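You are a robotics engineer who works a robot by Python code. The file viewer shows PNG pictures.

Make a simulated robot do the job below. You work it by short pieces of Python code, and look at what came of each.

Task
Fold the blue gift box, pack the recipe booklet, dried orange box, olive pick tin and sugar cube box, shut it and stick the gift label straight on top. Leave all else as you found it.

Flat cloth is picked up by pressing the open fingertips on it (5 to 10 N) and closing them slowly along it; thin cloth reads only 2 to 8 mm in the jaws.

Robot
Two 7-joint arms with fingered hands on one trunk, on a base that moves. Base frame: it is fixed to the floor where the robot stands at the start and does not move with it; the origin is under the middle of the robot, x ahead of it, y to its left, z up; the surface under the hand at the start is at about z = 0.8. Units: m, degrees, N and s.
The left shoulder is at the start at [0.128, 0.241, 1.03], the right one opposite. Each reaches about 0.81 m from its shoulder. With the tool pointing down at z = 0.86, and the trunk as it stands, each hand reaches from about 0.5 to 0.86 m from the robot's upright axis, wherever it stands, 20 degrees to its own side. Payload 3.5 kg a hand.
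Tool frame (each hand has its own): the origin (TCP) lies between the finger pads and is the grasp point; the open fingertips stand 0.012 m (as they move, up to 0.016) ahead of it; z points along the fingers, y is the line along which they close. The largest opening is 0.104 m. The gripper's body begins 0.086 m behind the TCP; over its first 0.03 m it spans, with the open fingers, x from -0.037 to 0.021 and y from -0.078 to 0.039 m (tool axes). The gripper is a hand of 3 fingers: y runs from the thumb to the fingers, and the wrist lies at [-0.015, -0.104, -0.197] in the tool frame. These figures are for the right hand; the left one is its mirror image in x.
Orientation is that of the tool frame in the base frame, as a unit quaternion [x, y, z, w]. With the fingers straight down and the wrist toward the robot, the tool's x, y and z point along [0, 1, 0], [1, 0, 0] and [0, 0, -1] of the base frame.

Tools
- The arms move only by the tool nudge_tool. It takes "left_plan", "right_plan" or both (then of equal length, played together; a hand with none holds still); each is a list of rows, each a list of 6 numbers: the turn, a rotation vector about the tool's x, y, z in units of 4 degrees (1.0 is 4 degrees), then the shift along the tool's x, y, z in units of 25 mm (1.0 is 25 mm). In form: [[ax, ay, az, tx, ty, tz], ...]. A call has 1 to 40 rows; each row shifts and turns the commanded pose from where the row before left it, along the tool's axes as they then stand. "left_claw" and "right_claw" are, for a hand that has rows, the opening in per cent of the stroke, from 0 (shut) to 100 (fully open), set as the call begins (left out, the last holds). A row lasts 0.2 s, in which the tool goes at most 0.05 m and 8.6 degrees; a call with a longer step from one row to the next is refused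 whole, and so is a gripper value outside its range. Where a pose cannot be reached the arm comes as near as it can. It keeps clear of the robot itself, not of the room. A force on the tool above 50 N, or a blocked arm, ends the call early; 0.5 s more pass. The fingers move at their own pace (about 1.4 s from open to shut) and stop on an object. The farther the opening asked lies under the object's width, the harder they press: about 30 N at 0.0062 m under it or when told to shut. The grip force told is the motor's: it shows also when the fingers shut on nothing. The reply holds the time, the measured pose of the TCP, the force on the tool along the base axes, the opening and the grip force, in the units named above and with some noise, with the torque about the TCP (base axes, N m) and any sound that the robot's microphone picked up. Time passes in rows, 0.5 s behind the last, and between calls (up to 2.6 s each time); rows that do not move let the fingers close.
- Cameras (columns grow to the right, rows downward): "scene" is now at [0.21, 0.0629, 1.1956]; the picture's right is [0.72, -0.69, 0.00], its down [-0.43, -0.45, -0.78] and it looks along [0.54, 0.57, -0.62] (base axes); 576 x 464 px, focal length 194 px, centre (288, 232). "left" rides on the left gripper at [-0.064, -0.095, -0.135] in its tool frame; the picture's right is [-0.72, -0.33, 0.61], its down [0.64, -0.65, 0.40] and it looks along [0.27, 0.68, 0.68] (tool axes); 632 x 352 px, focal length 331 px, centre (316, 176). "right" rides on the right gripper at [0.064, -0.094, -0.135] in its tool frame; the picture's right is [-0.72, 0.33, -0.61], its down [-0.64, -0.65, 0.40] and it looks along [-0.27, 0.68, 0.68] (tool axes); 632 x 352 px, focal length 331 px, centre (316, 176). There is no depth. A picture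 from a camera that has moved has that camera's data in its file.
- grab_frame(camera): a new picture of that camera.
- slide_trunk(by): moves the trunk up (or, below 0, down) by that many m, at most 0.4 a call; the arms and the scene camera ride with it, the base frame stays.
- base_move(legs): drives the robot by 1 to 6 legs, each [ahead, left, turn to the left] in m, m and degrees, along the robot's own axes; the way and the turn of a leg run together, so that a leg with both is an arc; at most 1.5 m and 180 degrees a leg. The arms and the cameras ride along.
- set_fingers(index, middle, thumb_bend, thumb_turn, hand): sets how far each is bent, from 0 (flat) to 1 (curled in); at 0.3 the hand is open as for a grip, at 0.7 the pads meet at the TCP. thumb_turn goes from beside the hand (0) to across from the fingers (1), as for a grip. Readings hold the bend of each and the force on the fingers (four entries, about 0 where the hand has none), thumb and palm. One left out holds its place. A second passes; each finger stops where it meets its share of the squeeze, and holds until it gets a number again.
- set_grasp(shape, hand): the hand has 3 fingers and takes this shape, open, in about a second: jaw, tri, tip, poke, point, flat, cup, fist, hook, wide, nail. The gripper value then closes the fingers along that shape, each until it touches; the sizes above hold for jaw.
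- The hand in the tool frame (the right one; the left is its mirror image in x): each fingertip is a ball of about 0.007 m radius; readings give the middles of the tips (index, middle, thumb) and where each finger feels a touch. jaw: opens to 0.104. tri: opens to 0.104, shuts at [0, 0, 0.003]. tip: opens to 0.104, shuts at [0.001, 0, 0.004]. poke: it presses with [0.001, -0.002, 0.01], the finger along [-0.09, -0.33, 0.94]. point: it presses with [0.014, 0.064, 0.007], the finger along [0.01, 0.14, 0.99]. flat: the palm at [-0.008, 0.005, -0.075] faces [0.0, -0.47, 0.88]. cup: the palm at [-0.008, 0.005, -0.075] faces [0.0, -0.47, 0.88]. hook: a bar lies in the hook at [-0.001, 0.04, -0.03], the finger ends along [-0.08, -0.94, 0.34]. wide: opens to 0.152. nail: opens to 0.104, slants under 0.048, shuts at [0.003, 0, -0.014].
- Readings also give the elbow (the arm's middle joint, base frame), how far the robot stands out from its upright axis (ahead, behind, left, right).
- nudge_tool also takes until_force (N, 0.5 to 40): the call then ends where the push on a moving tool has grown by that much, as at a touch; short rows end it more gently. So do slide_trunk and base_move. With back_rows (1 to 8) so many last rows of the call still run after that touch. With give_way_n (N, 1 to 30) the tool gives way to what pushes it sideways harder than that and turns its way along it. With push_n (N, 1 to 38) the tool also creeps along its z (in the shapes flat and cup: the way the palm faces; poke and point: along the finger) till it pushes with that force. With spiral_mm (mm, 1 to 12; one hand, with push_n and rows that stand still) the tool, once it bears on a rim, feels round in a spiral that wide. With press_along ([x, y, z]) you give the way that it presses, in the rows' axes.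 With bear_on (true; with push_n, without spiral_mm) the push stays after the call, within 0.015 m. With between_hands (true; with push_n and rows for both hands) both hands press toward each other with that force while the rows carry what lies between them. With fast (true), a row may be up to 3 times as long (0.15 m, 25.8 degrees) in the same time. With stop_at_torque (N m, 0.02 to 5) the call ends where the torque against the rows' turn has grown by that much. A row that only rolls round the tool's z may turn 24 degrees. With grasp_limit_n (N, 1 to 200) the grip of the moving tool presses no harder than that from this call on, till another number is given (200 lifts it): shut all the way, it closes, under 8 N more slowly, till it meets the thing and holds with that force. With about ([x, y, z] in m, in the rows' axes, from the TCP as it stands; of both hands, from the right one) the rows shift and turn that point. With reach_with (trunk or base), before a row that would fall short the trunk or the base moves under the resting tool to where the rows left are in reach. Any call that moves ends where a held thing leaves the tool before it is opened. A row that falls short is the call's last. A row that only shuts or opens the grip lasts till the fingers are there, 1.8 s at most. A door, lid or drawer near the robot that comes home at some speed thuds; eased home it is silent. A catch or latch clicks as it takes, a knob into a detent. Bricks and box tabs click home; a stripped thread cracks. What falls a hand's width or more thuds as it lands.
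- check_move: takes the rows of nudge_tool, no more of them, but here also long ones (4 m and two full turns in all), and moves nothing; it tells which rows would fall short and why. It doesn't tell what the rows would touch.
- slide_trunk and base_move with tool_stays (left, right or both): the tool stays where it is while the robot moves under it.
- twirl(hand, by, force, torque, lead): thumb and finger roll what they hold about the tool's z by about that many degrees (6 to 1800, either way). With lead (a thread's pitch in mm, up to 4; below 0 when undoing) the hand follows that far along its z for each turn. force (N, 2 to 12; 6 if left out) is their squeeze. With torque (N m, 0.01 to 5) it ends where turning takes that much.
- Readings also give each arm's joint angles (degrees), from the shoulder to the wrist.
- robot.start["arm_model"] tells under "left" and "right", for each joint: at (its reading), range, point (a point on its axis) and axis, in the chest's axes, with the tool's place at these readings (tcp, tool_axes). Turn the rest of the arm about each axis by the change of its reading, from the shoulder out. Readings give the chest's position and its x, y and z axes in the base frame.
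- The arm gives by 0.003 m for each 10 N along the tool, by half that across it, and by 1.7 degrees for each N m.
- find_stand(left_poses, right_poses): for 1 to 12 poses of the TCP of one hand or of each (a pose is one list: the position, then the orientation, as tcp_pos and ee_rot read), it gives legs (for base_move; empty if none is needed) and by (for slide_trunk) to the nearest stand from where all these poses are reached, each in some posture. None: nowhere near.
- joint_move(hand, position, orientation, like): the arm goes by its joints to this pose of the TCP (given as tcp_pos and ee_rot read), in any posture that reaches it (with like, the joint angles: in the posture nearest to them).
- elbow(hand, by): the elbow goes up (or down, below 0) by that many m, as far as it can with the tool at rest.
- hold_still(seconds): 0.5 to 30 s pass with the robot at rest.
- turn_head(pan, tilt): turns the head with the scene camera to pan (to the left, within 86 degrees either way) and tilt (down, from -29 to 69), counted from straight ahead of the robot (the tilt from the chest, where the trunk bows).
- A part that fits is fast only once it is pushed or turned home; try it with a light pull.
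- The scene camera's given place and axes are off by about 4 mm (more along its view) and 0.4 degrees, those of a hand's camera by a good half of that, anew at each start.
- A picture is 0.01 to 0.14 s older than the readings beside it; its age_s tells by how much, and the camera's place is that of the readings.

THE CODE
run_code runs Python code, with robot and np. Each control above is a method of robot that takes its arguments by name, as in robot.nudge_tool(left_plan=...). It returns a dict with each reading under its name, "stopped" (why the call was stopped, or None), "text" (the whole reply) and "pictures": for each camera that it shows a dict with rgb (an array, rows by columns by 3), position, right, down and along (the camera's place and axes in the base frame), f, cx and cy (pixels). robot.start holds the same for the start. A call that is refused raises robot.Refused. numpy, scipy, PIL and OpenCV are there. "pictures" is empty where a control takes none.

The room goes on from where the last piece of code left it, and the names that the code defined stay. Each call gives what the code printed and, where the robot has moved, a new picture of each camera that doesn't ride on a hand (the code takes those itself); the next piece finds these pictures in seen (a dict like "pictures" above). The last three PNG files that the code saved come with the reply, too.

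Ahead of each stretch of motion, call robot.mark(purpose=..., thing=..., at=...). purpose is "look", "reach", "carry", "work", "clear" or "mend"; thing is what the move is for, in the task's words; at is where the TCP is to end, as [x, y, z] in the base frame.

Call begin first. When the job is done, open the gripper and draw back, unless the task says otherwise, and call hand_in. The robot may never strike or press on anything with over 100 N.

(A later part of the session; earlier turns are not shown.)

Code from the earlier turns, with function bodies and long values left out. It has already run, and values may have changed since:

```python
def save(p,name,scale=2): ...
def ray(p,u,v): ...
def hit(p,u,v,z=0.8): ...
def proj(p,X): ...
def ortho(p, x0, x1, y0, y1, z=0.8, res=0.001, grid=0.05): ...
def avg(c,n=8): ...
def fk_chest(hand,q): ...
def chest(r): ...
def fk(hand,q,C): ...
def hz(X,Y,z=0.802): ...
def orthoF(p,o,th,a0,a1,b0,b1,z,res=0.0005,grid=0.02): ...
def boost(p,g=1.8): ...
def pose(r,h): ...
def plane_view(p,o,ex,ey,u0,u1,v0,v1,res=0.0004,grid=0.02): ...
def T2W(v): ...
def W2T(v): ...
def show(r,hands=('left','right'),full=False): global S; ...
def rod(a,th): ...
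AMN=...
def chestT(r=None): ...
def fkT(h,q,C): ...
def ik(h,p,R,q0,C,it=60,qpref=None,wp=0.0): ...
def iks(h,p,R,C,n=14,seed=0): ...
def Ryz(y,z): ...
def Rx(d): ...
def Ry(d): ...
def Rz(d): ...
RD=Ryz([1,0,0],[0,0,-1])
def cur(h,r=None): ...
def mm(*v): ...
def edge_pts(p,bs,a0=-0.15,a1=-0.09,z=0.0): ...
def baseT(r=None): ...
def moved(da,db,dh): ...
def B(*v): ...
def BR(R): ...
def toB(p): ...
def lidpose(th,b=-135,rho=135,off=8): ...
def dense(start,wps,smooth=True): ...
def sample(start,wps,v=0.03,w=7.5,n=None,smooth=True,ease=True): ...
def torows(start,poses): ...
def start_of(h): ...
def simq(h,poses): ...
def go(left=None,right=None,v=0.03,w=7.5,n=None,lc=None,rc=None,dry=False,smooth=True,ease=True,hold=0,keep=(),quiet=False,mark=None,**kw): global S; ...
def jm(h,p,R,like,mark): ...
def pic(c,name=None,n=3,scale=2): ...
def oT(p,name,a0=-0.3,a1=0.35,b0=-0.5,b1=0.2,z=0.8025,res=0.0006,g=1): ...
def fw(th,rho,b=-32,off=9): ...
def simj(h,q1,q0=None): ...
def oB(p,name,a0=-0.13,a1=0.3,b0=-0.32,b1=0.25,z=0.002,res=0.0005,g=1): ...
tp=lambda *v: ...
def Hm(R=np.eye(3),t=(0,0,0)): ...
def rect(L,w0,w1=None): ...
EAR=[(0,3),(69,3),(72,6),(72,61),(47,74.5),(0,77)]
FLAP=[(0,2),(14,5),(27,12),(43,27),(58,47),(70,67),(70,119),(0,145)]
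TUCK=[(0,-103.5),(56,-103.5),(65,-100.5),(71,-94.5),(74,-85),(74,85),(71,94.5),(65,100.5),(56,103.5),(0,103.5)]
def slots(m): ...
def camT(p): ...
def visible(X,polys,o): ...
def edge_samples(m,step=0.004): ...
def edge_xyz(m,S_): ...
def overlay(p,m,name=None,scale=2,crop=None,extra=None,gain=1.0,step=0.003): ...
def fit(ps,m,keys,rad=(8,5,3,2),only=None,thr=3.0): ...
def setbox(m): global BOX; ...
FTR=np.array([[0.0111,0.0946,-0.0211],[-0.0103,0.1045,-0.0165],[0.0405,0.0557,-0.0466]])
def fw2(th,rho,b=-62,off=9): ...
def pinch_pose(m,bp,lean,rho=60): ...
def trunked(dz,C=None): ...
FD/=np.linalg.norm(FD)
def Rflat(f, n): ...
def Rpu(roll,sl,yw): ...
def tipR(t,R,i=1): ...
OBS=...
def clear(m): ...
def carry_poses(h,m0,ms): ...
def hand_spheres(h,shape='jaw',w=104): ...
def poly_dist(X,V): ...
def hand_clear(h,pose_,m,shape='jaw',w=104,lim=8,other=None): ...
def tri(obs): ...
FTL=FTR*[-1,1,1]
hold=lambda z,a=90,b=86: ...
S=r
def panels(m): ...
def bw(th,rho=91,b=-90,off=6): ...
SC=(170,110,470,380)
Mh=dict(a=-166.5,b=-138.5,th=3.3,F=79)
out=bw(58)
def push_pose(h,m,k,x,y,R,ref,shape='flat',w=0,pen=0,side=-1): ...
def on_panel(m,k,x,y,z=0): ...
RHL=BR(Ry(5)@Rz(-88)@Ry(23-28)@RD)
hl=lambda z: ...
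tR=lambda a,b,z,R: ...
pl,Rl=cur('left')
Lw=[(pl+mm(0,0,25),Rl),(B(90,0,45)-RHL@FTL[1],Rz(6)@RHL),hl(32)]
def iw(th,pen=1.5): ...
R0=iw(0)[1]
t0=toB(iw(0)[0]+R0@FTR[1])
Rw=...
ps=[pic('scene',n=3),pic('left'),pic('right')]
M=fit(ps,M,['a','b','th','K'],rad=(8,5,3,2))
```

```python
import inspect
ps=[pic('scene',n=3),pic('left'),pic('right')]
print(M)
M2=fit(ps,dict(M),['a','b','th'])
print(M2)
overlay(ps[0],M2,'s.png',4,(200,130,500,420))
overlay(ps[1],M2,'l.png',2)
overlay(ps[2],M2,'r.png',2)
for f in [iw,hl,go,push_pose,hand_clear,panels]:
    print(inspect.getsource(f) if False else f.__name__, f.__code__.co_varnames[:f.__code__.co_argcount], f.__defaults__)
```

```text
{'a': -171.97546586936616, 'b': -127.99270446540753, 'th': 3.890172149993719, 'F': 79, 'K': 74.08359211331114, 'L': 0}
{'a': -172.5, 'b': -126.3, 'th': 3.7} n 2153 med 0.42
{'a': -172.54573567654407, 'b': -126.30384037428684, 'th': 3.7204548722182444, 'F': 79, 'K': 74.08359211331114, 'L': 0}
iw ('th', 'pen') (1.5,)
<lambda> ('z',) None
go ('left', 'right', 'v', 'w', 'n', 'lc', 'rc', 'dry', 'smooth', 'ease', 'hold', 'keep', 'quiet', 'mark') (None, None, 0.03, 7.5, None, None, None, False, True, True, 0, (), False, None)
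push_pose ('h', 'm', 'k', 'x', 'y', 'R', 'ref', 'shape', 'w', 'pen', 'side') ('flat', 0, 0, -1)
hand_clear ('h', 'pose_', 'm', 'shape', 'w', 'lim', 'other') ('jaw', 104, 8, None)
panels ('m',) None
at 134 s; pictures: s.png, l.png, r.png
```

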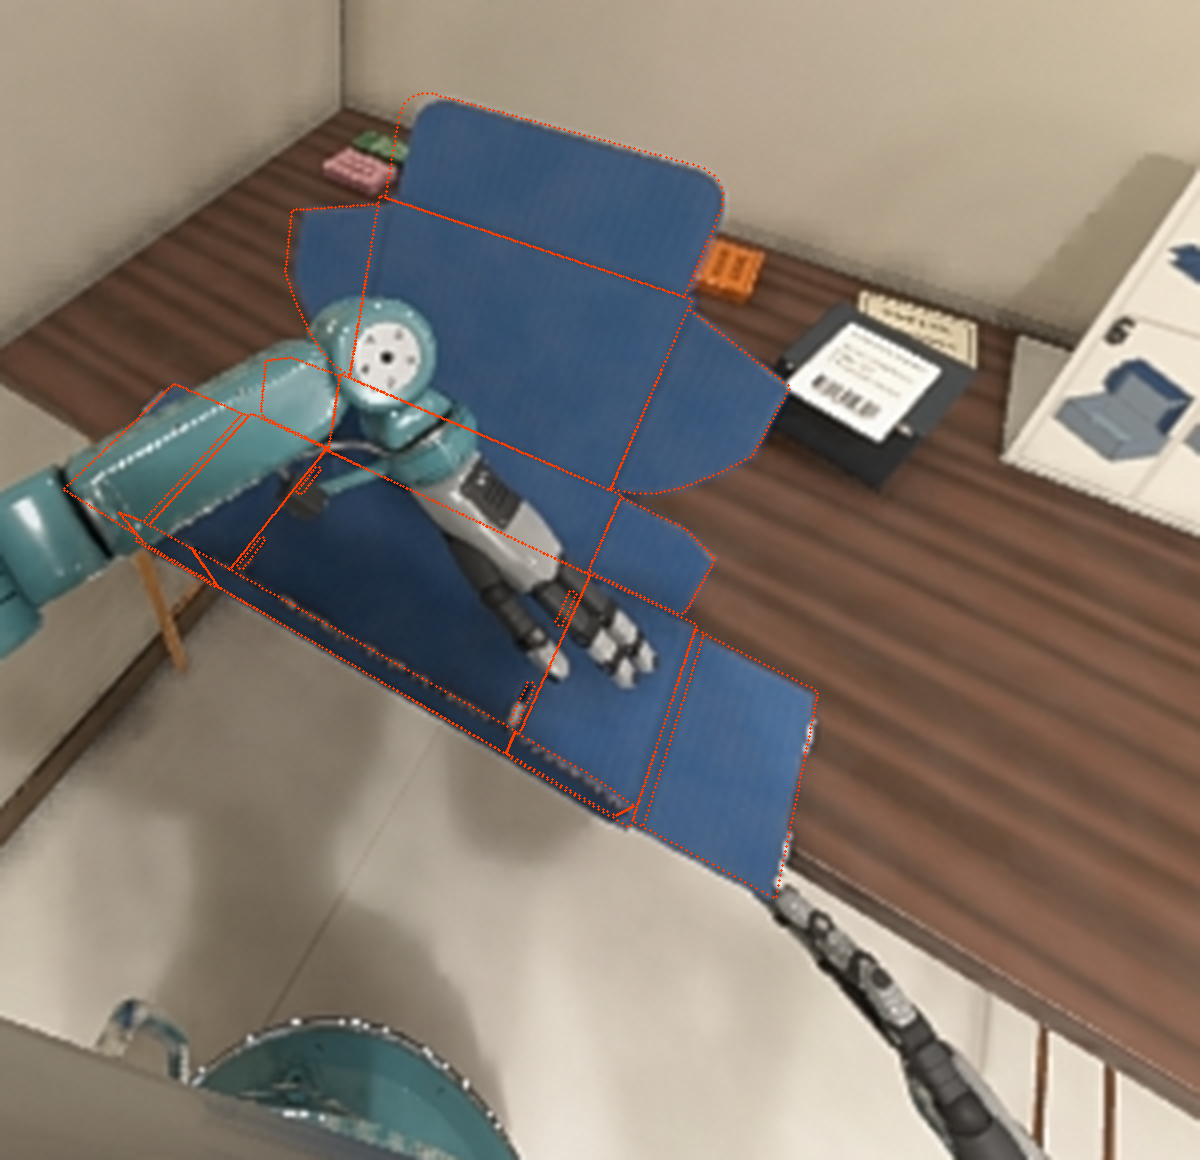

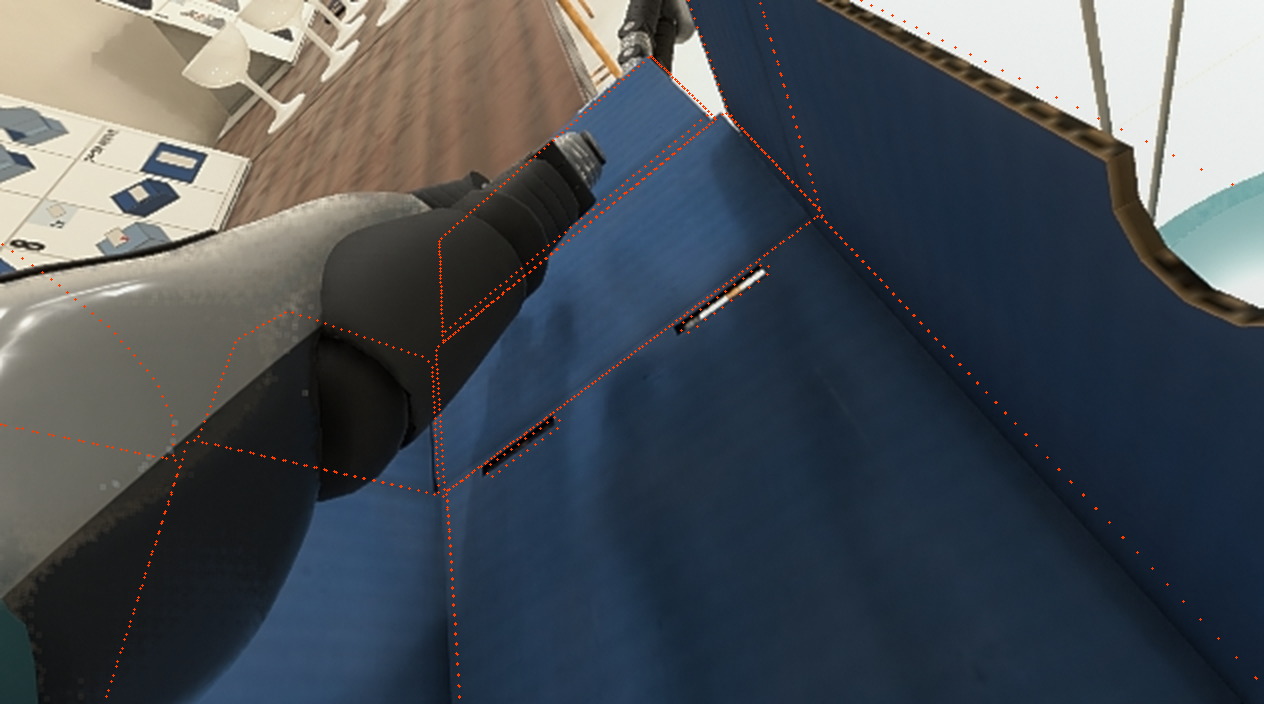

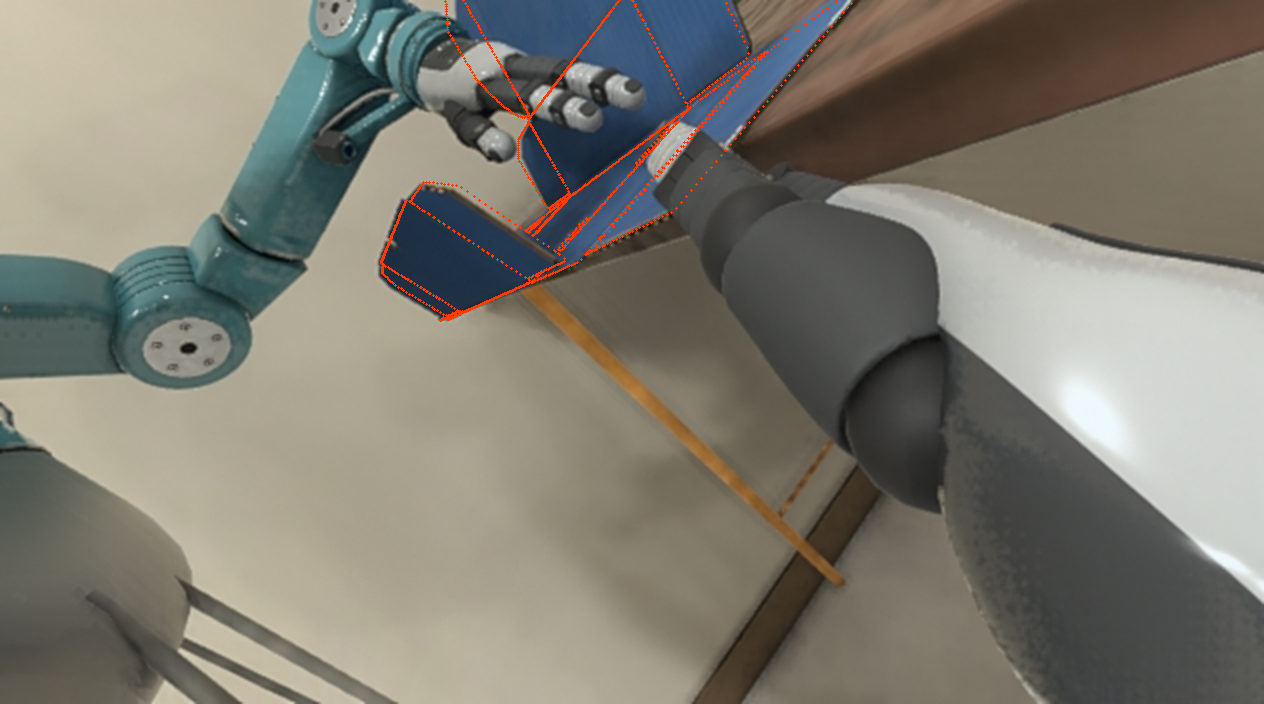

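```python
M=M2; setbox(M)
import dis
np.set_printoptions(precision=1,suppress=True,linewidth=160)
def tipsT(h,pose,FT=None):
    p,R=pose
    FT=FT if FT is not None else (FTR if h=='right' else FTL)
    return [ (p+R@np.array(t))*1000 for t in FT]
print(FTR,FTL)
print('cur R',cur('right')[0]*1000, tipsT('right',cur('right')))
print('cur L',cur('left')[0]*1000, tipsT('left',cur('left')))
for th in [0,10,20,40,60,90,120,140,150,160]:
    P=iw(th)
    print(th,P[0]*1000,[np.round(toB(t/1000)*1000 if np.abs(toB(t/1000)).max()<5 else toB(t/1000),1) for t in tipsT('right',P)], np.round(P[1]@np.array(FD),2) if 'FD' in globals() else '')
print(hl(30),tipsT('left',hl(30)))
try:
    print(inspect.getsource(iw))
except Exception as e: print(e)
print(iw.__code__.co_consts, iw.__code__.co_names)
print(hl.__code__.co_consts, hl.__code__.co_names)
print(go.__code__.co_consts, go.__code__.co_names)
```

```text
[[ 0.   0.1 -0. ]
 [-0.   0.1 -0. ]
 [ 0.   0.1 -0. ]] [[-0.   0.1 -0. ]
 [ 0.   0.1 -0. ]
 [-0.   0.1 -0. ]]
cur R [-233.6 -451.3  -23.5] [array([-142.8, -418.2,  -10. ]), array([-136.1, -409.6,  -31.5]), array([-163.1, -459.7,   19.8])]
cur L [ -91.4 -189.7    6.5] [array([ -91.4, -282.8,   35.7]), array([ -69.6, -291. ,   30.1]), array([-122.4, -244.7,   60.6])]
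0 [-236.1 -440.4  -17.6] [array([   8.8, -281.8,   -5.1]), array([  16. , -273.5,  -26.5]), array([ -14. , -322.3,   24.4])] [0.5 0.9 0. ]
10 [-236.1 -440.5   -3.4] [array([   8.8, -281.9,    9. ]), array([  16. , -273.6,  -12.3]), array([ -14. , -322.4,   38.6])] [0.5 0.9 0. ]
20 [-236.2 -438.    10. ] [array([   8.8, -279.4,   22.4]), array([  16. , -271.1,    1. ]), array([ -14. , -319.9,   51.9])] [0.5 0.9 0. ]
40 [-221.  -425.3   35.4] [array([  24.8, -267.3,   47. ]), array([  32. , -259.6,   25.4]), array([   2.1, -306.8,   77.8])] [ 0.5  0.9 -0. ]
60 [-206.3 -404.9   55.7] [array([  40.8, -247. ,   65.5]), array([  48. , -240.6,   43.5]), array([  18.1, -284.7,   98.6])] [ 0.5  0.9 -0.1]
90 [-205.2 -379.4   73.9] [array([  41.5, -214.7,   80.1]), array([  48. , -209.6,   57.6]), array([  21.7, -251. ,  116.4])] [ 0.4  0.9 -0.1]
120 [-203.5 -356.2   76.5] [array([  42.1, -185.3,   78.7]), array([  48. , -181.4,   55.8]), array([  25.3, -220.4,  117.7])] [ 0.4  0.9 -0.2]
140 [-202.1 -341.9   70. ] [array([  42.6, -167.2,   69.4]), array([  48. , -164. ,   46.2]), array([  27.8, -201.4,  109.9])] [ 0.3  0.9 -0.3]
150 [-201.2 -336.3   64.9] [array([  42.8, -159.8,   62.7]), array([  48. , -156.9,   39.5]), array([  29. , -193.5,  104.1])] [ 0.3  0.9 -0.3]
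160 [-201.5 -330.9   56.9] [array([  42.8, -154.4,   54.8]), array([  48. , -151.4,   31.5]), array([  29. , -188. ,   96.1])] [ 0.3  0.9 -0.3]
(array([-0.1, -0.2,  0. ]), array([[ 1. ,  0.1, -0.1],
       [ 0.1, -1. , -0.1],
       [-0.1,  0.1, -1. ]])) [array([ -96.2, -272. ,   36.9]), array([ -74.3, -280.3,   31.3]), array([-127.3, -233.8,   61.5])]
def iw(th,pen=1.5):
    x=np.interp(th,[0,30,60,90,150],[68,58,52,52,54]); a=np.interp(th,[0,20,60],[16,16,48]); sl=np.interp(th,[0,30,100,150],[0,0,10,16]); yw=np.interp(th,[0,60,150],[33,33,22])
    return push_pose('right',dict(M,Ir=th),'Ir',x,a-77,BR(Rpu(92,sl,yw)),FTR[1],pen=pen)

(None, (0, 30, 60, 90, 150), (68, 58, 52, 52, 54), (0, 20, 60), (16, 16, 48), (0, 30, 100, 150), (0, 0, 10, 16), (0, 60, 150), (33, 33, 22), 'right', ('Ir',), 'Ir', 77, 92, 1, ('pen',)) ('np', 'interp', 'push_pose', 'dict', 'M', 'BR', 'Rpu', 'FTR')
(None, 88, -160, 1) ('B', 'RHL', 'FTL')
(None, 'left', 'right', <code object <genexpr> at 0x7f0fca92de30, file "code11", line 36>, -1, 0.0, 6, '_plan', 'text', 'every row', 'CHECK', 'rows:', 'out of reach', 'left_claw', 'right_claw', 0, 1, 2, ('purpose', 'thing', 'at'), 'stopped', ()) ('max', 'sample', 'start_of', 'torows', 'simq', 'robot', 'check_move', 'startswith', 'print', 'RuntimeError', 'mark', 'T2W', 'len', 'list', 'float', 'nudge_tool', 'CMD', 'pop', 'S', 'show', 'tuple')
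at 134 s; pictures: none, as the robot has not moved
```

```python
np.set_printoptions(precision=3,suppress=True,linewidth=160)
print(FTR,FD,tipR,tR)
```

```text
[[ 0.011  0.095 -0.021]
 [-0.01   0.104 -0.017]
 [ 0.041  0.056 -0.047]] [0.    0.882 0.471] <function tipR at 0x7f0fca60a340> <function <lambda> at 0x7f0fca609080>
at 134 s; pictures: none, as the robot has not moved
```

```python
def iw(th,pen=1.0):
    x=np.interp(th,[0,30,60,90,150],[58,55,51,52,54]); a=np.interp(th,[0,38,65],[22,22,48]); sl=np.interp(th,[0,30,100,150],[0,0,10,16]); yw=np.interp(th,[0,60,150],[33,33,22])
    return push_pose('right',dict(M,Ir=th),'Ir',x,a-77,BR(Rpu(92,sl,yw)),FTR[1],pen=pen)
for th in [0,10,20,30,40,50,60,90,120,140,150,160]:
    P_=iw(th)
    print(th,[np.round(toB(t/1000)).tolist() for t in tipsT('right',P_)],hand_clear('right',P_,dict(M,Ir=th),'flat',0,12,other=('left',hl(9),'flat',0)))
print(hand_clear('left',hl(9),M,'flat',0,15))
for th in [90,120,140,150,160]: print(th,hand_clear('left',hl(9),dict(M,Ir=th),'flat',0,15))
p0=iw(0,pen=-3)
r=go(left=[hl(-9)],right=[(p0[0]-mm(0,0,1),p0[1]),p0],v=0.012,keep=('left',),hold=2,mark=('reach','blue gift box: right inner wall','right'))
```

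```text
0 [[15.0, -272.0, -6.0], [22.0, -263.0, -27.0], [-8.0, -312.0, 24.0]] {'index-Ir': -1, 'indextip-Ir': -1, 'middle-table': 11, 'middletip-table': 9}
10 [[15.0, -274.0, 7.0], [22.0, -266.0, -14.0], [-8.0, -315.0, 37.0]] {'index-Ir': 1, 'indextip-Ir': -1, 'middle-table': 11, 'middletip-table': 9}
20 [[15.0, -275.0, 20.0], [22.0, -266.0, -1.0], [-8.0, -315.0, 50.0]] {'index-Ir': 4, 'indextip-Ir': -1, 'middle-table': 11, 'middletip-table': 9}
30 [[15.0, -272.0, 33.0], [22.0, -263.0, 12.0], [-8.0, -312.0, 63.0]] {'index-Ir': 6, 'indextip-Ir': -1}
40 [[17.0, -266.0, 45.0], [24.0, -258.0, 24.0], [-6.0, -305.0, 76.0]] {'index-Ir': 8, 'indextip-Ir': -1, 'middletip-Ir': 10}
50 [[26.0, -257.0, 56.0], [34.0, -250.0, 34.0], [4.0, -296.0, 88.0]] {'index-Ir': 9, 'indextip-Ir': -1, 'middletip-Ir': 8}
60 [[36.0, -247.0, 64.0], [43.0, -241.0, 42.0], [13.0, -285.0, 97.0]] {'index-Ir': 9, 'indextip-Ir': -1, 'middletip-Ir': 4}
90 [[41.0, -215.0, 80.0], [48.0, -210.0, 58.0], [22.0, -252.0, 116.0]] {'indextip-Ir': 4, 'middletip-Ir': -1}
120 [[42.0, -186.0, 79.0], [48.0, -182.0, 56.0], [25.0, -221.0, 118.0]] {'middletip-Ir': -1}
140 [[43.0, -168.0, 70.0], [48.0, -164.0, 47.0], [28.0, -202.0, 110.0]] {'middle-Ir': 11, 'middletip-Ir': -1}
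150 [[43.0, -160.0, 63.0], [48.0, -157.0, 40.0], [29.0, -194.0, 104.0]] {'middle-Ir': 9, 'middletip-Ir': -2, 'middletip-hand': 6}
160 [[43.0, -155.0, 55.0], [48.0, -152.0, 32.0], [29.0, -188.0, 97.0]] {'middle-Ir': 8, 'middletip-Ir': -1, 'middle-hand': 8, 'middletip-hand': -1}
{'index-Sr': 15, 'indextip-Sr': 5, 'middle-Sr': 11, 'middletip-Sr': 0, 'indextip-table': 7, 'middle-table': 13, 'middletip-table': 2}
90 {'index-Sr': 15, 'indextip-Sr': 5, 'middle-Sr': 11, 'middletip-Sr': 0, 'indextip-table': 7, 'middle-table': 13, 'middletip-table': 2}
120 {'index-Sr': 15, 'indextip-Sr': 5, 'middle-Sr': 11, 'middletip-Sr': 0, 'indextip-table': 7, 'middle-table': 13, 'middletip-table': 2}
140 {'index-Sr': 15, 'indextip-Sr': 5, 'middle-Sr': 11, 'middletip-Sr': 0, 'middle-Ir': 15, 'indextip-table': 7, 'middle-table': 13, 'middletip-table': 2}
150 {'index-Sr': 15, 'indextip-Sr': 5, 'middle-Sr': 11, 'middletip-Sr': 0, 'index-Ir': 4, 'indextip-Ir': 8, 'middle-Ir': 1, 'middletip-Ir': 7, 'indextip-table': 7, 'middle-table': 13, 'middletip-table': 2}
160 {'index-Sr': 15, 'indextip-Sr': 5, 'middle-Sr': 11, 'middletip-Sr': 0, 'index-Ir': -8, 'indextip-Ir': -3, 'middle-Ir': -8, 'middletip-Ir': -2, 'thumbtip-Ir': 10, 'indextip-table': 7, 'middle-table': 13, 'middletip-table': 2}
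t 136.2 stopped: None
left T [ -96.2 -181.6  -28.4] y [ 0.1  -0.99  0.11] z [-0.07 -0.12 -0.99] F [-0.3 -1.8  6.6] w 0.096 gf 0.1 ff [1.4, 5.6, 0.1, 0.0, 0.1, 0.1]
   q [46.9, 13.1, -47.9, 77.0, 76.1, -79.6, -63.4] elbowT [-346.   33.  147.] tipsT [[-95.2, -275.6, 9.0], [-72.8, -286.0, 7.5], [-126.6, -236.1, 27.8]]
right T [-231.1 -430.8  -21.5] y [0.85 0.53 0.01] z [-0.53  0.85 -0.04] F [-0.3  0.9  0. ] w 0.0 gf 0.2 ff [0.0, 0.0, 0.0, 0.1, 0.0, 0.1]
   q [-24.2, 14.0, 16.2, 92.1, 115.0, -82.7, -27.8] elbowT [-454. -655.  110.] tipsT [[-136.2, -399.7, -7.0], [-129.5, -391.4, -29.0], [-160.1, -439.3, 21.1]]
   * left_mean force [-0.01, -0.39, 6.96]
   * left_touch [[-0.0108, 0.0964, -0.0199], [0.0114, 0.11, -0.0201], None]
   * right_mean force [-0.01, 0.31, 0.22]
   * left joints allow a turn about the tool's z of [70.0, -130.0]
   * right joints allow a turn about the tool's z of [220.0, -70.0]
at 136 s; pictures: scene
```

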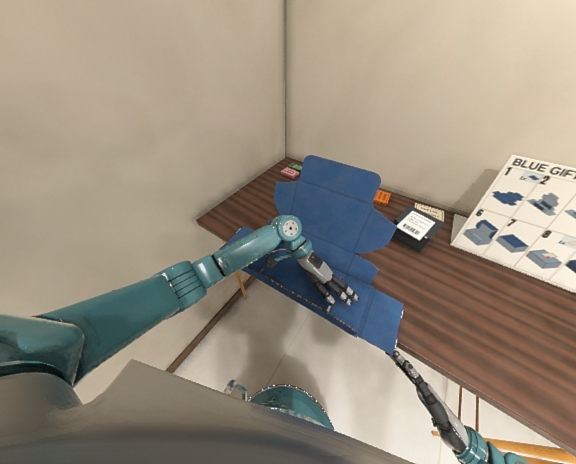

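```python
r=go(left=[hl(-21)],v=0.012,keep=('left',),mark=('work','blue gift box: hold right side wall'),quiet=True)
print(S['left_ft_force'],S['left_finger forces'])
r=go(right=[iw(t) for t in (0,10,20,30,40,50)],v=0.014,keep=('right',),mark=('work','blue gift box: crease right inner wall'))
show(r,('left',))
ps=[pic('scene',n=3),pic('left'),pic('right')]
Mx=dict(M,Ir=48)
overlay(ps[0],Mx,'s.png',4,(200,130,500,420)); overlay(ps[1],Mx,'l.png',2); overlay(ps[2],Mx,'r.png',2)
```

```text
[-1.5, 1.6, 16.9] [4.4, 12.3, 0.0, 0.1, 0.1, 0.1]
t 139.0 stopped: None
right T [-220.4 -415.7   43.8] y [ 0.84  0.54 -0.  ] z [-0.54  0.84 -0.08] F [-0.2 -0.9 -1.1] w 0.0 gf 0.1 ff [1.7, 0.1, 0.1, 0.0, 0.0, 0.0]
   q [-29.0, 16.9, 17.4, 111.0, 113.3, -75.0, -14.2] elbowT [-463. -676.  132.] tipsT [[-127.1, -383.8, 57.3], [-119.1, -375.7, 35.6], [-149.9, -421.4, 87.6]]
   * left_touch [[-0.0114, 0.0942, -0.0179], [0.0101, 0.1072, -0.0181], None]
   * right_touch [[0.0157, 0.1034, -0.023], None, None]
   * right joints allow a turn about the tool's z of [210.0, -150.0]
t 139.0 stopped: None
left T [ -94.9 -185.9  -30.7] y [ 0.09 -0.98  0.16] z [-0.05 -0.17 -0.98] F [-0.4 -2.4 21.2] w 0.0 gf 0.0 ff [3.3, 18.1, 0.1, 0.1, 0.0, 0.0]
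   q [45.8, 12.7, -46.8, 74.9, 78.3, -78.3, -67.2] elbowT [-346.   30.  150.] tipsT [[-96.8, -275.7, 8.1], [-73.1, -286.5, 6.4], [-126.4, -237.1, 27.8]]
   * left_touch [[-0.0114, 0.0942, -0.0179], [0.0101, 0.1072, -0.0181], None]
   * right_touch [[0.0157, 0.1034, -0.023], None, None]
   * right joints allow a turn about the tool's z of [210.0, -150.0]
Traceback (most recent call last):
  File "code71", line 6, in <module>
    ps=[pic('scene',n=3),pic('left'),pic('right')]
        ~~~^^^^^^^^^^^^^
  File "code11", line 63, in pic
    p=avg(c,n); P[c]=p
                ~^^^
TypeError: 'tuple' object does not support item assignment
at 139 s; pictures: scene
```

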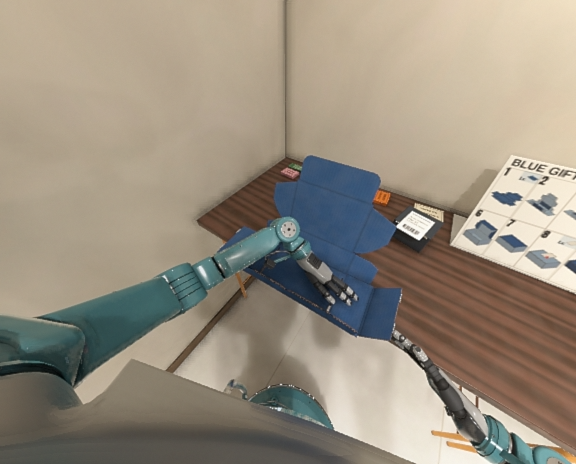

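```python
P={}
ps=[pic('scene',n=3),pic('left'),pic('right')]
Mx=fit(ps,dict(M,Ir=48),['a','b','th','Ir'])
overlay(ps[0],Mx,'s.png',4,(200,130,500,420)); overlay(ps[1],Mx,'l.png',2); overlay(ps[2],Mx,'r.png',2)
```

```text
{'a': -172.6, 'b': -126.4, 'th': 3.6, 'Ir': 49.8} n 2025 med 0.27
at 139 s; pictures: s.png, l.png, r.png
```

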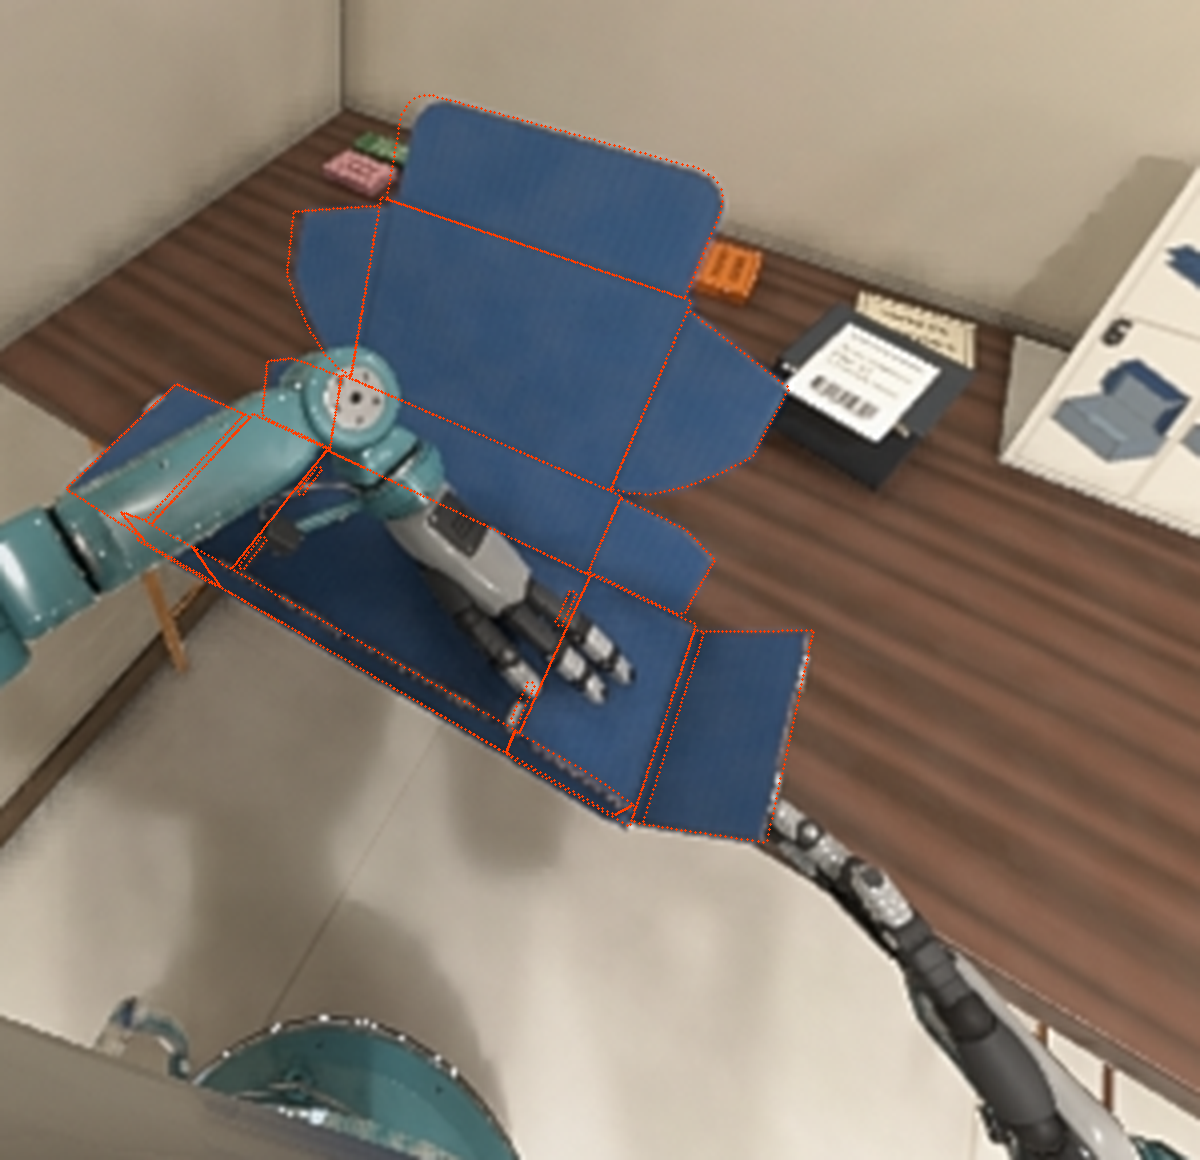

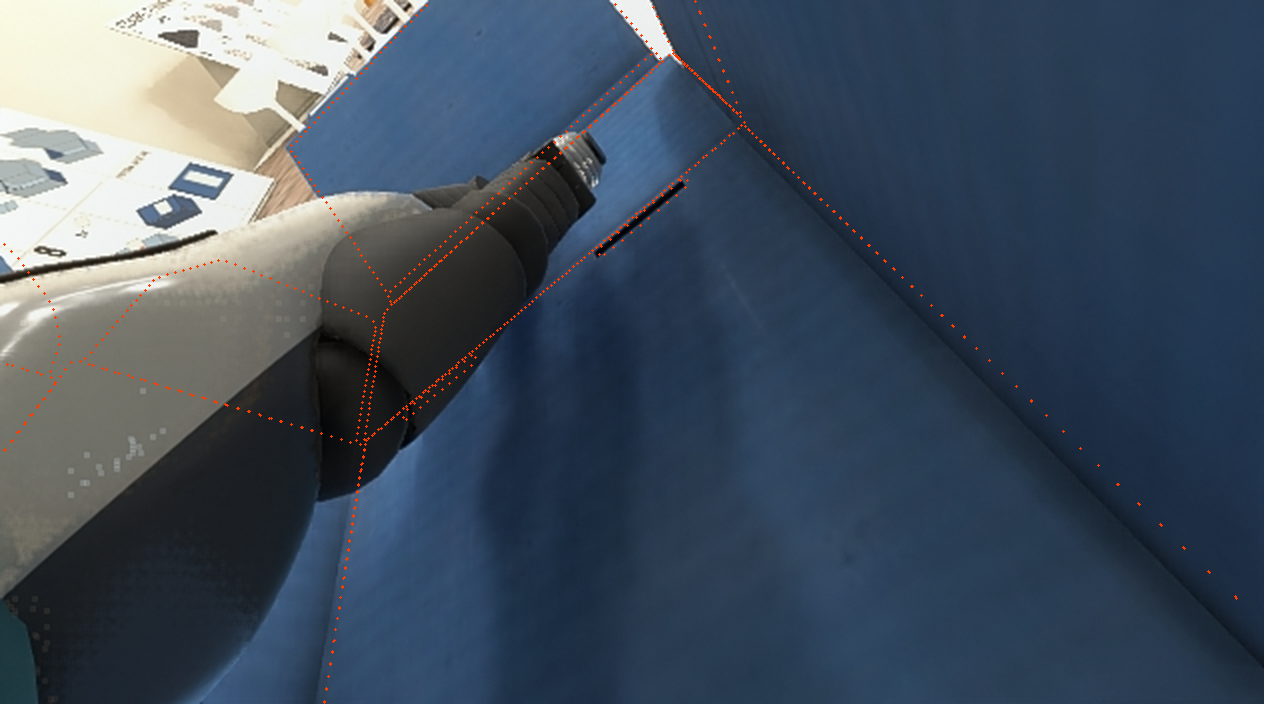

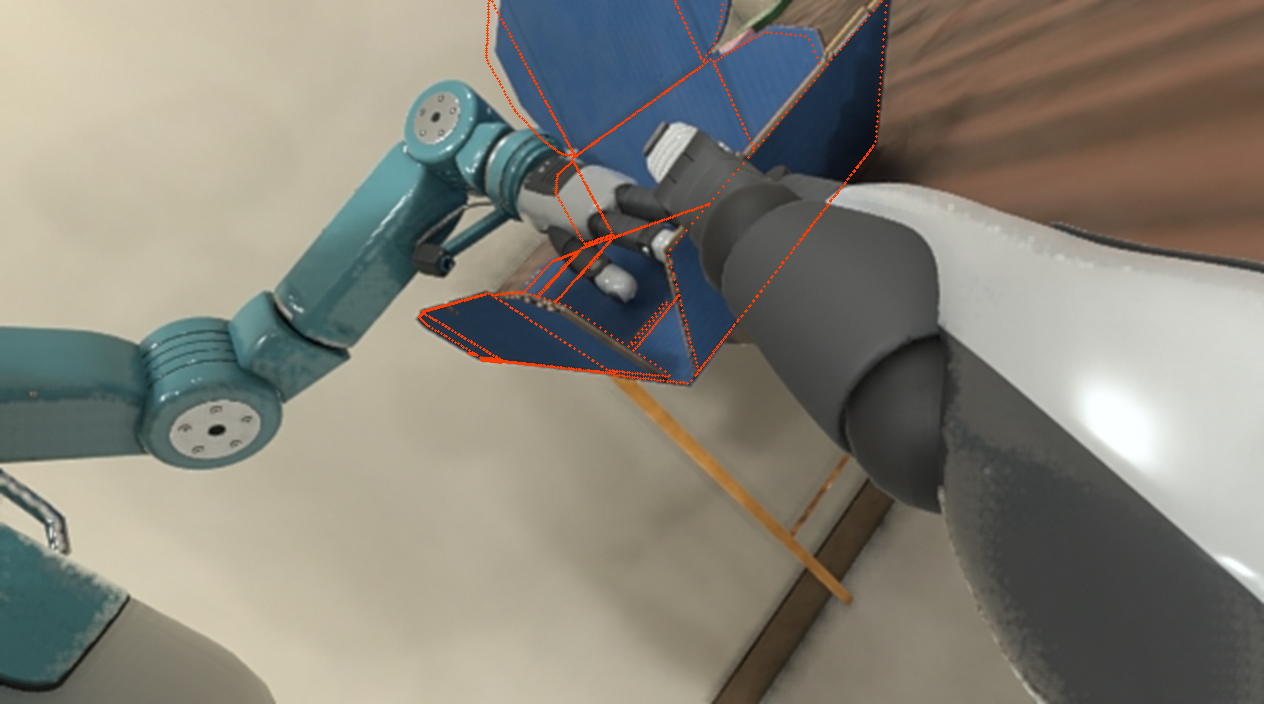

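```python
M.update(a=Mx['a'],b=Mx['b'],th=Mx['th']); setbox(M)
Lp=cur('left')
for th in [140,150,155,160]: print(th,hand_clear('left',Lp,dict(M,Ir=th),'flat',0,15),hand_clear('right',iw(th),dict(M,Ir=th),'flat',0,12,other=('left',Lp,'flat',0)))
r=go(right=[iw(t) for t in (60,75,90,105,120,135,150)],v=0.018,keep=('right',),mark=('work','blue gift box: crease right inner wall'))
show(r,('left',))
ps=[pic('scene',n=3),pic('left'),pic('right')]
Mx=fit(ps,dict(M,Ir=146),['a','b','th','Ir'])
overlay(ps[0],Mx,'s.png',4,(200,130,500,420)); overlay(ps[1],Mx,'l.png',2); overlay(ps[2],Mx,'r.png',2)
```

```text
140 {'cam-F': 14, 'index-Sr': 4, 'indextip-Sr': -4, 'middle-Sr': 2, 'middletip-Sr': -8, 'index-table': 6, 'indextip-table': -2, 'middle-table': 4, 'middletip-table': -6} {'middle-Ir': 11, 'middletip-Ir': -1}
150 {'cam-F': 14, 'index-Sr': 4, 'indextip-Sr': -4, 'middle-Sr': 2, 'middletip-Sr': -8, 'index-Ir': 12, 'indextip-Ir': 15, 'middle-Ir': 9, 'middletip-Ir': 13, 'index-table': 6, 'indextip-table': -2, 'middle-table': 4, 'middletip-table': -6} {'middle-Ir': 10, 'middletip-Ir': -1, 'middletip-hand': 11}
155 {'cam-F': 14, 'index-Sr': 4, 'indextip-Sr': -4, 'middle-Sr': 2, 'middletip-Sr': -8, 'index-Ir': 5, 'indextip-Ir': 10, 'middle-Ir': 2, 'middletip-Ir': 9, 'index-table': 6, 'indextip-table': -2, 'middle-table': 4, 'middletip-table': -6} {'middle-Ir': 9, 'middletip-Ir': -1, 'middletip-hand': 8}
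160 {'cam-F': 14, 'index-Sr': 4, 'indextip-Sr': -4, 'middle-Sr': 2, 'middletip-Sr': -8, 'index-Ir': -1, 'indextip-Ir': 5, 'middle-Ir': -4, 'middletip-Ir': 5, 'thumbtip-Ir': 9, 'index-table': 6, 'indextip-table': -2, 'middle-table': 4, 'middletip-table': -6} {'middle-Ir': 8, 'middletip-Ir': -1, 'middletip-hand': 4}
t 141.0 stopped: None
right T [-201.3 -337.4   66.4] y [ 0.72  0.68 -0.17] z [-0.7   0.67 -0.25] F [ 0.7 -0.7  0.7] w 0.0 gf 0.1 ff [0.0, 1.5, 0.0, 0.0, 0.0, 0.0]
   q [-13.8, 26.2, 1.2, 121.6, 92.7, -68.8, 13.7] elbowT [-381. -684.  112.] tipsT [[-115.7, -286.0, 66.6], [-110.9, -282.1, 44.2], [-131.1, -318.9, 107.0]]
   * left_touch [None, [0.0104, 0.1076, -0.0167], None]
   * right_touch [None, [-0.0149, 0.114, -0.0184], None]
   * right joints allow a turn about the tool's z of [190.0, -180.0]
t 141.0 stopped: None
left T [ -94.7 -185.9  -30.3] y [ 0.1  -0.98  0.17] z [-0.05 -0.17 -0.98] F [ 0.2 -3.3 21.9] w 0.0958 gf 0.0 ff [0.1, 21.8, 0.0, 0.0, 0.1, 0.0]
   q [45.8, 12.8, -46.7, 75.0, 78.3, -78.2, -67.2] elbowT [-346.   30.  150.] tipsT [[-95.5, -276.9, 11.1], [-72.8, -286.4, 7.1], [-126.3, -237.1, 28.2]]
   * left_touch [None, [0.0104, 0.1076, -0.0167], None]
   * right_touch [None, [-0.0149, 0.114, -0.0184], None]
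   * right joints allow a turn about the tool's z of [190.0, -180.0]
{'a': -174.4, 'b': -127.1, 'th': 3.6, 'Ir': 145.3} n 1607 med 0.34
at 141 s; pictures: scene, s.png, l.png, r.png
```

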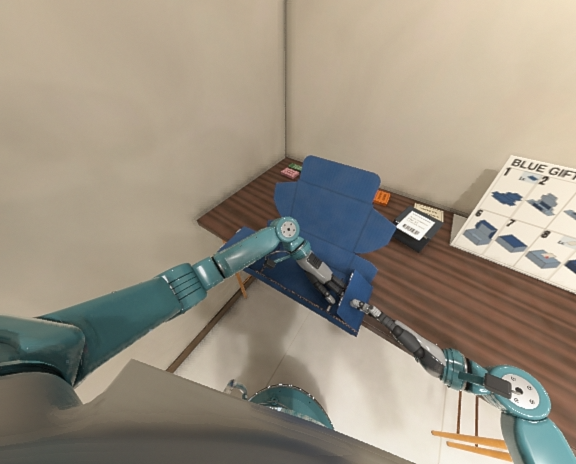

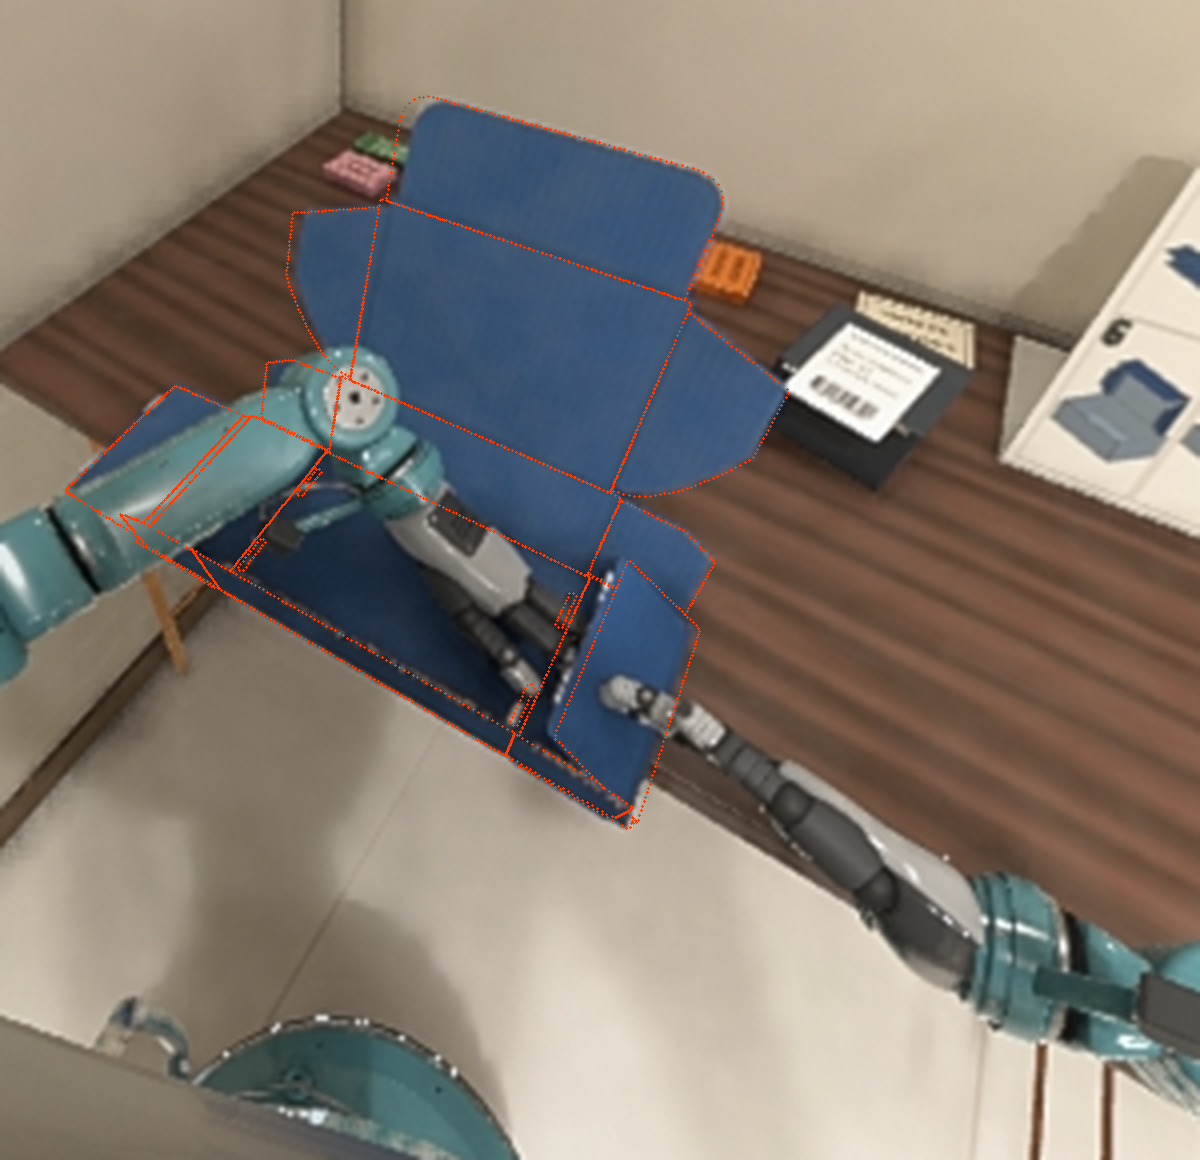

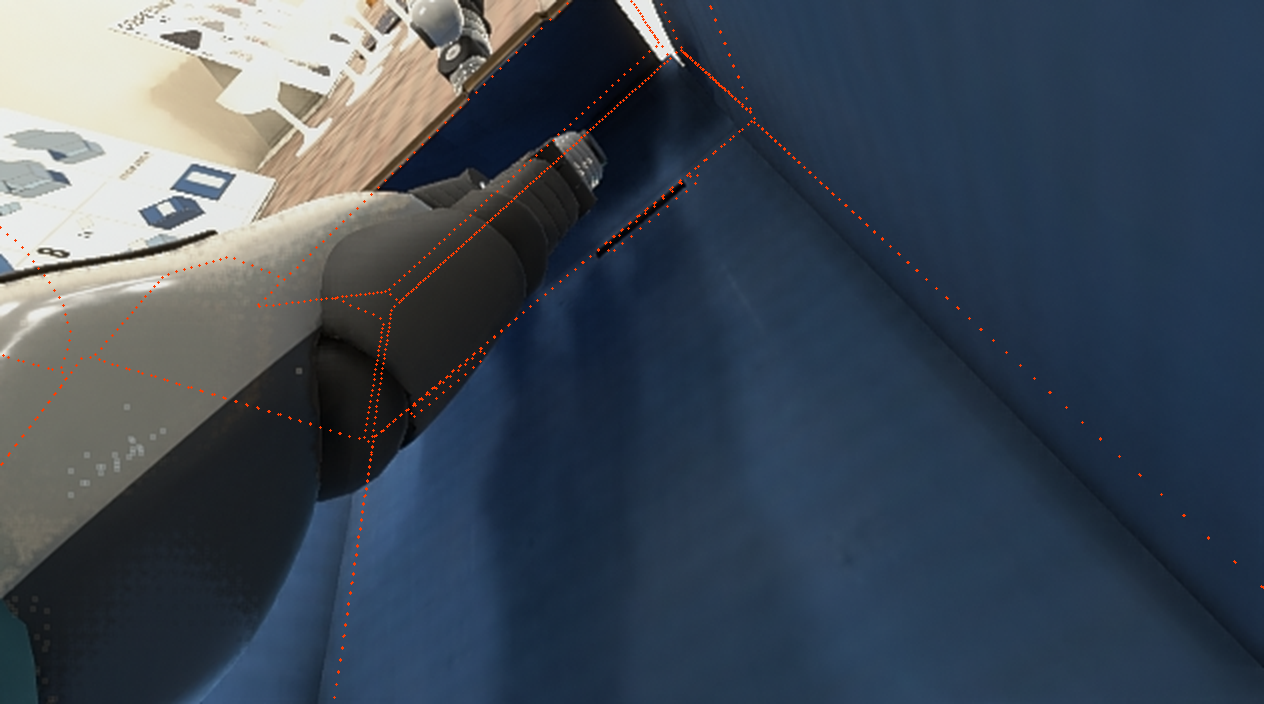

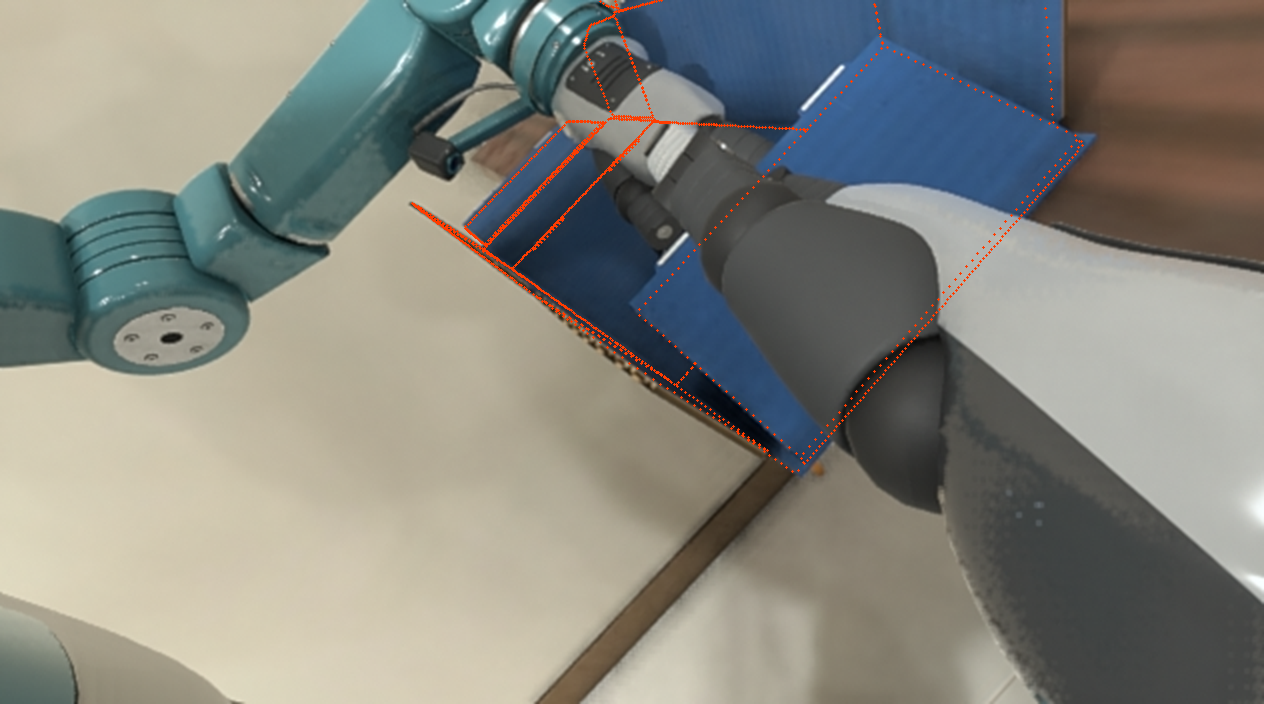

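```python
print(EAR,FLAP,TUCK); print(OBS)
from scipy.optimize import minimize
def Rh(h,yw,sl,ro):
    # fingers of a flat hand point along heading yw (deg from +a toward +b), sloping down by sl; ro=0 thumb up, 90 palm down, -90 palm up
    y,s=np.radians(yw),np.radians(sl); f=np.array([np.cos(y)*np.cos(s),np.sin(y)*np.cos(s),-np.sin(s)])
    sg=1 if h=='right' else -1
    n0=sg*np.array([-np.sin(y),np.cos(y),0]); dn=sg*np.cross(n0,f); dn=dn if dn[2]<0 or sl>89 else -dn
    dn=np.array([-np.cos(y)*np.sin(s),-np.sin(y)*np.sin(s),-np.cos(s)])
    return Rflat(f,n0*np.cos(np.radians(ro))+dn*np.sin(np.radians(ro)))
_HS={}
def HS(h,shape,w=0):
    k=(h,shape,w)
    if k not in _HS: _HS[k]=hand_spheres(h,shape,w)
    return _HS[k]
DISP=np.array([[173,-370],[193,-295],[232,-280],[378,-305],[350,-435],[202,-402]],float)
def env_d(W):
    ed=(-119.3-0.0135*W[:,1]*1000)/1000
    dx=np.maximum(0,ed-W[:,0]); dz=np.maximum(0,np.maximum(W[:,2]-0.0013,-0.024-W[:,2]))
    d=np.where((dx>0)|(dz>0),np.hypot(dx,dz),-np.minimum(W[:,0]-ed,0.0013-W[:,2]))
    V=np.c_[DISP/1000,np.full(len(DISP),0.085)]; W2=W.copy(); W2[:,2]=np.maximum(W2[:,2],0.085)
    return np.minimum(np.minimum(d,poly_dist(W2,V)),np.minimum(0.335-W[:,1],0.488-W[:,0]))
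def arm_cost(h,pose,q0,C=None):
    q,e,pts=ik(h,pose[0],pose[1],q0,C or chestT(),25)
    rg=AMN[h]['rg']; mg=np.minimum(q-rg[:,0],rg[:,1]-q)
    return q,e,pts,mg
print(AMN['right']['rg'].tolist())
print(np.round(BR(Rh('right',68,16,2))-iw(150)[1],2))
```

```text
[(0, 3), (69, 3), (72, 6), (72, 61), (47, 74.5), (0, 77)] [(0, 2), (14, 5), (27, 12), (43, 27), (58, 47), (70, 67), (70, 119), (0, 145)] [(0, -103.5), (56, -103.5), (65, -100.5), (71, -94.5), (74, -85), (74, 85), (71, 94.5), (65, 100.5), (56, 103.5), (0, 103.5)]
{'orange': [(375, -178), (375, -237), (460, -237), (460, -178)], 'disp': [(232, -280), (202, -402), (350, -435), (378, -305)], 'pink': [(325, 188), (325, 265), (385, 265), (385, 188)], 'green': [(398, 168), (398, 275), (450, 275), (450, 168)]}
[[-66.0, 170.0], [-23.0, 147.0], [-147.0, 147.0], [2.0, 144.0], [-164.0, 164.0], [-115.0, 115.0], [-172.0, 172.0]]
[[ 0.11 -0.    0.  ]
 [-0.03 -0.02  0.03]
 [ 0.01 -0.05  0.09]]
at 141 s; pictures: none, as the robot has not moved
```

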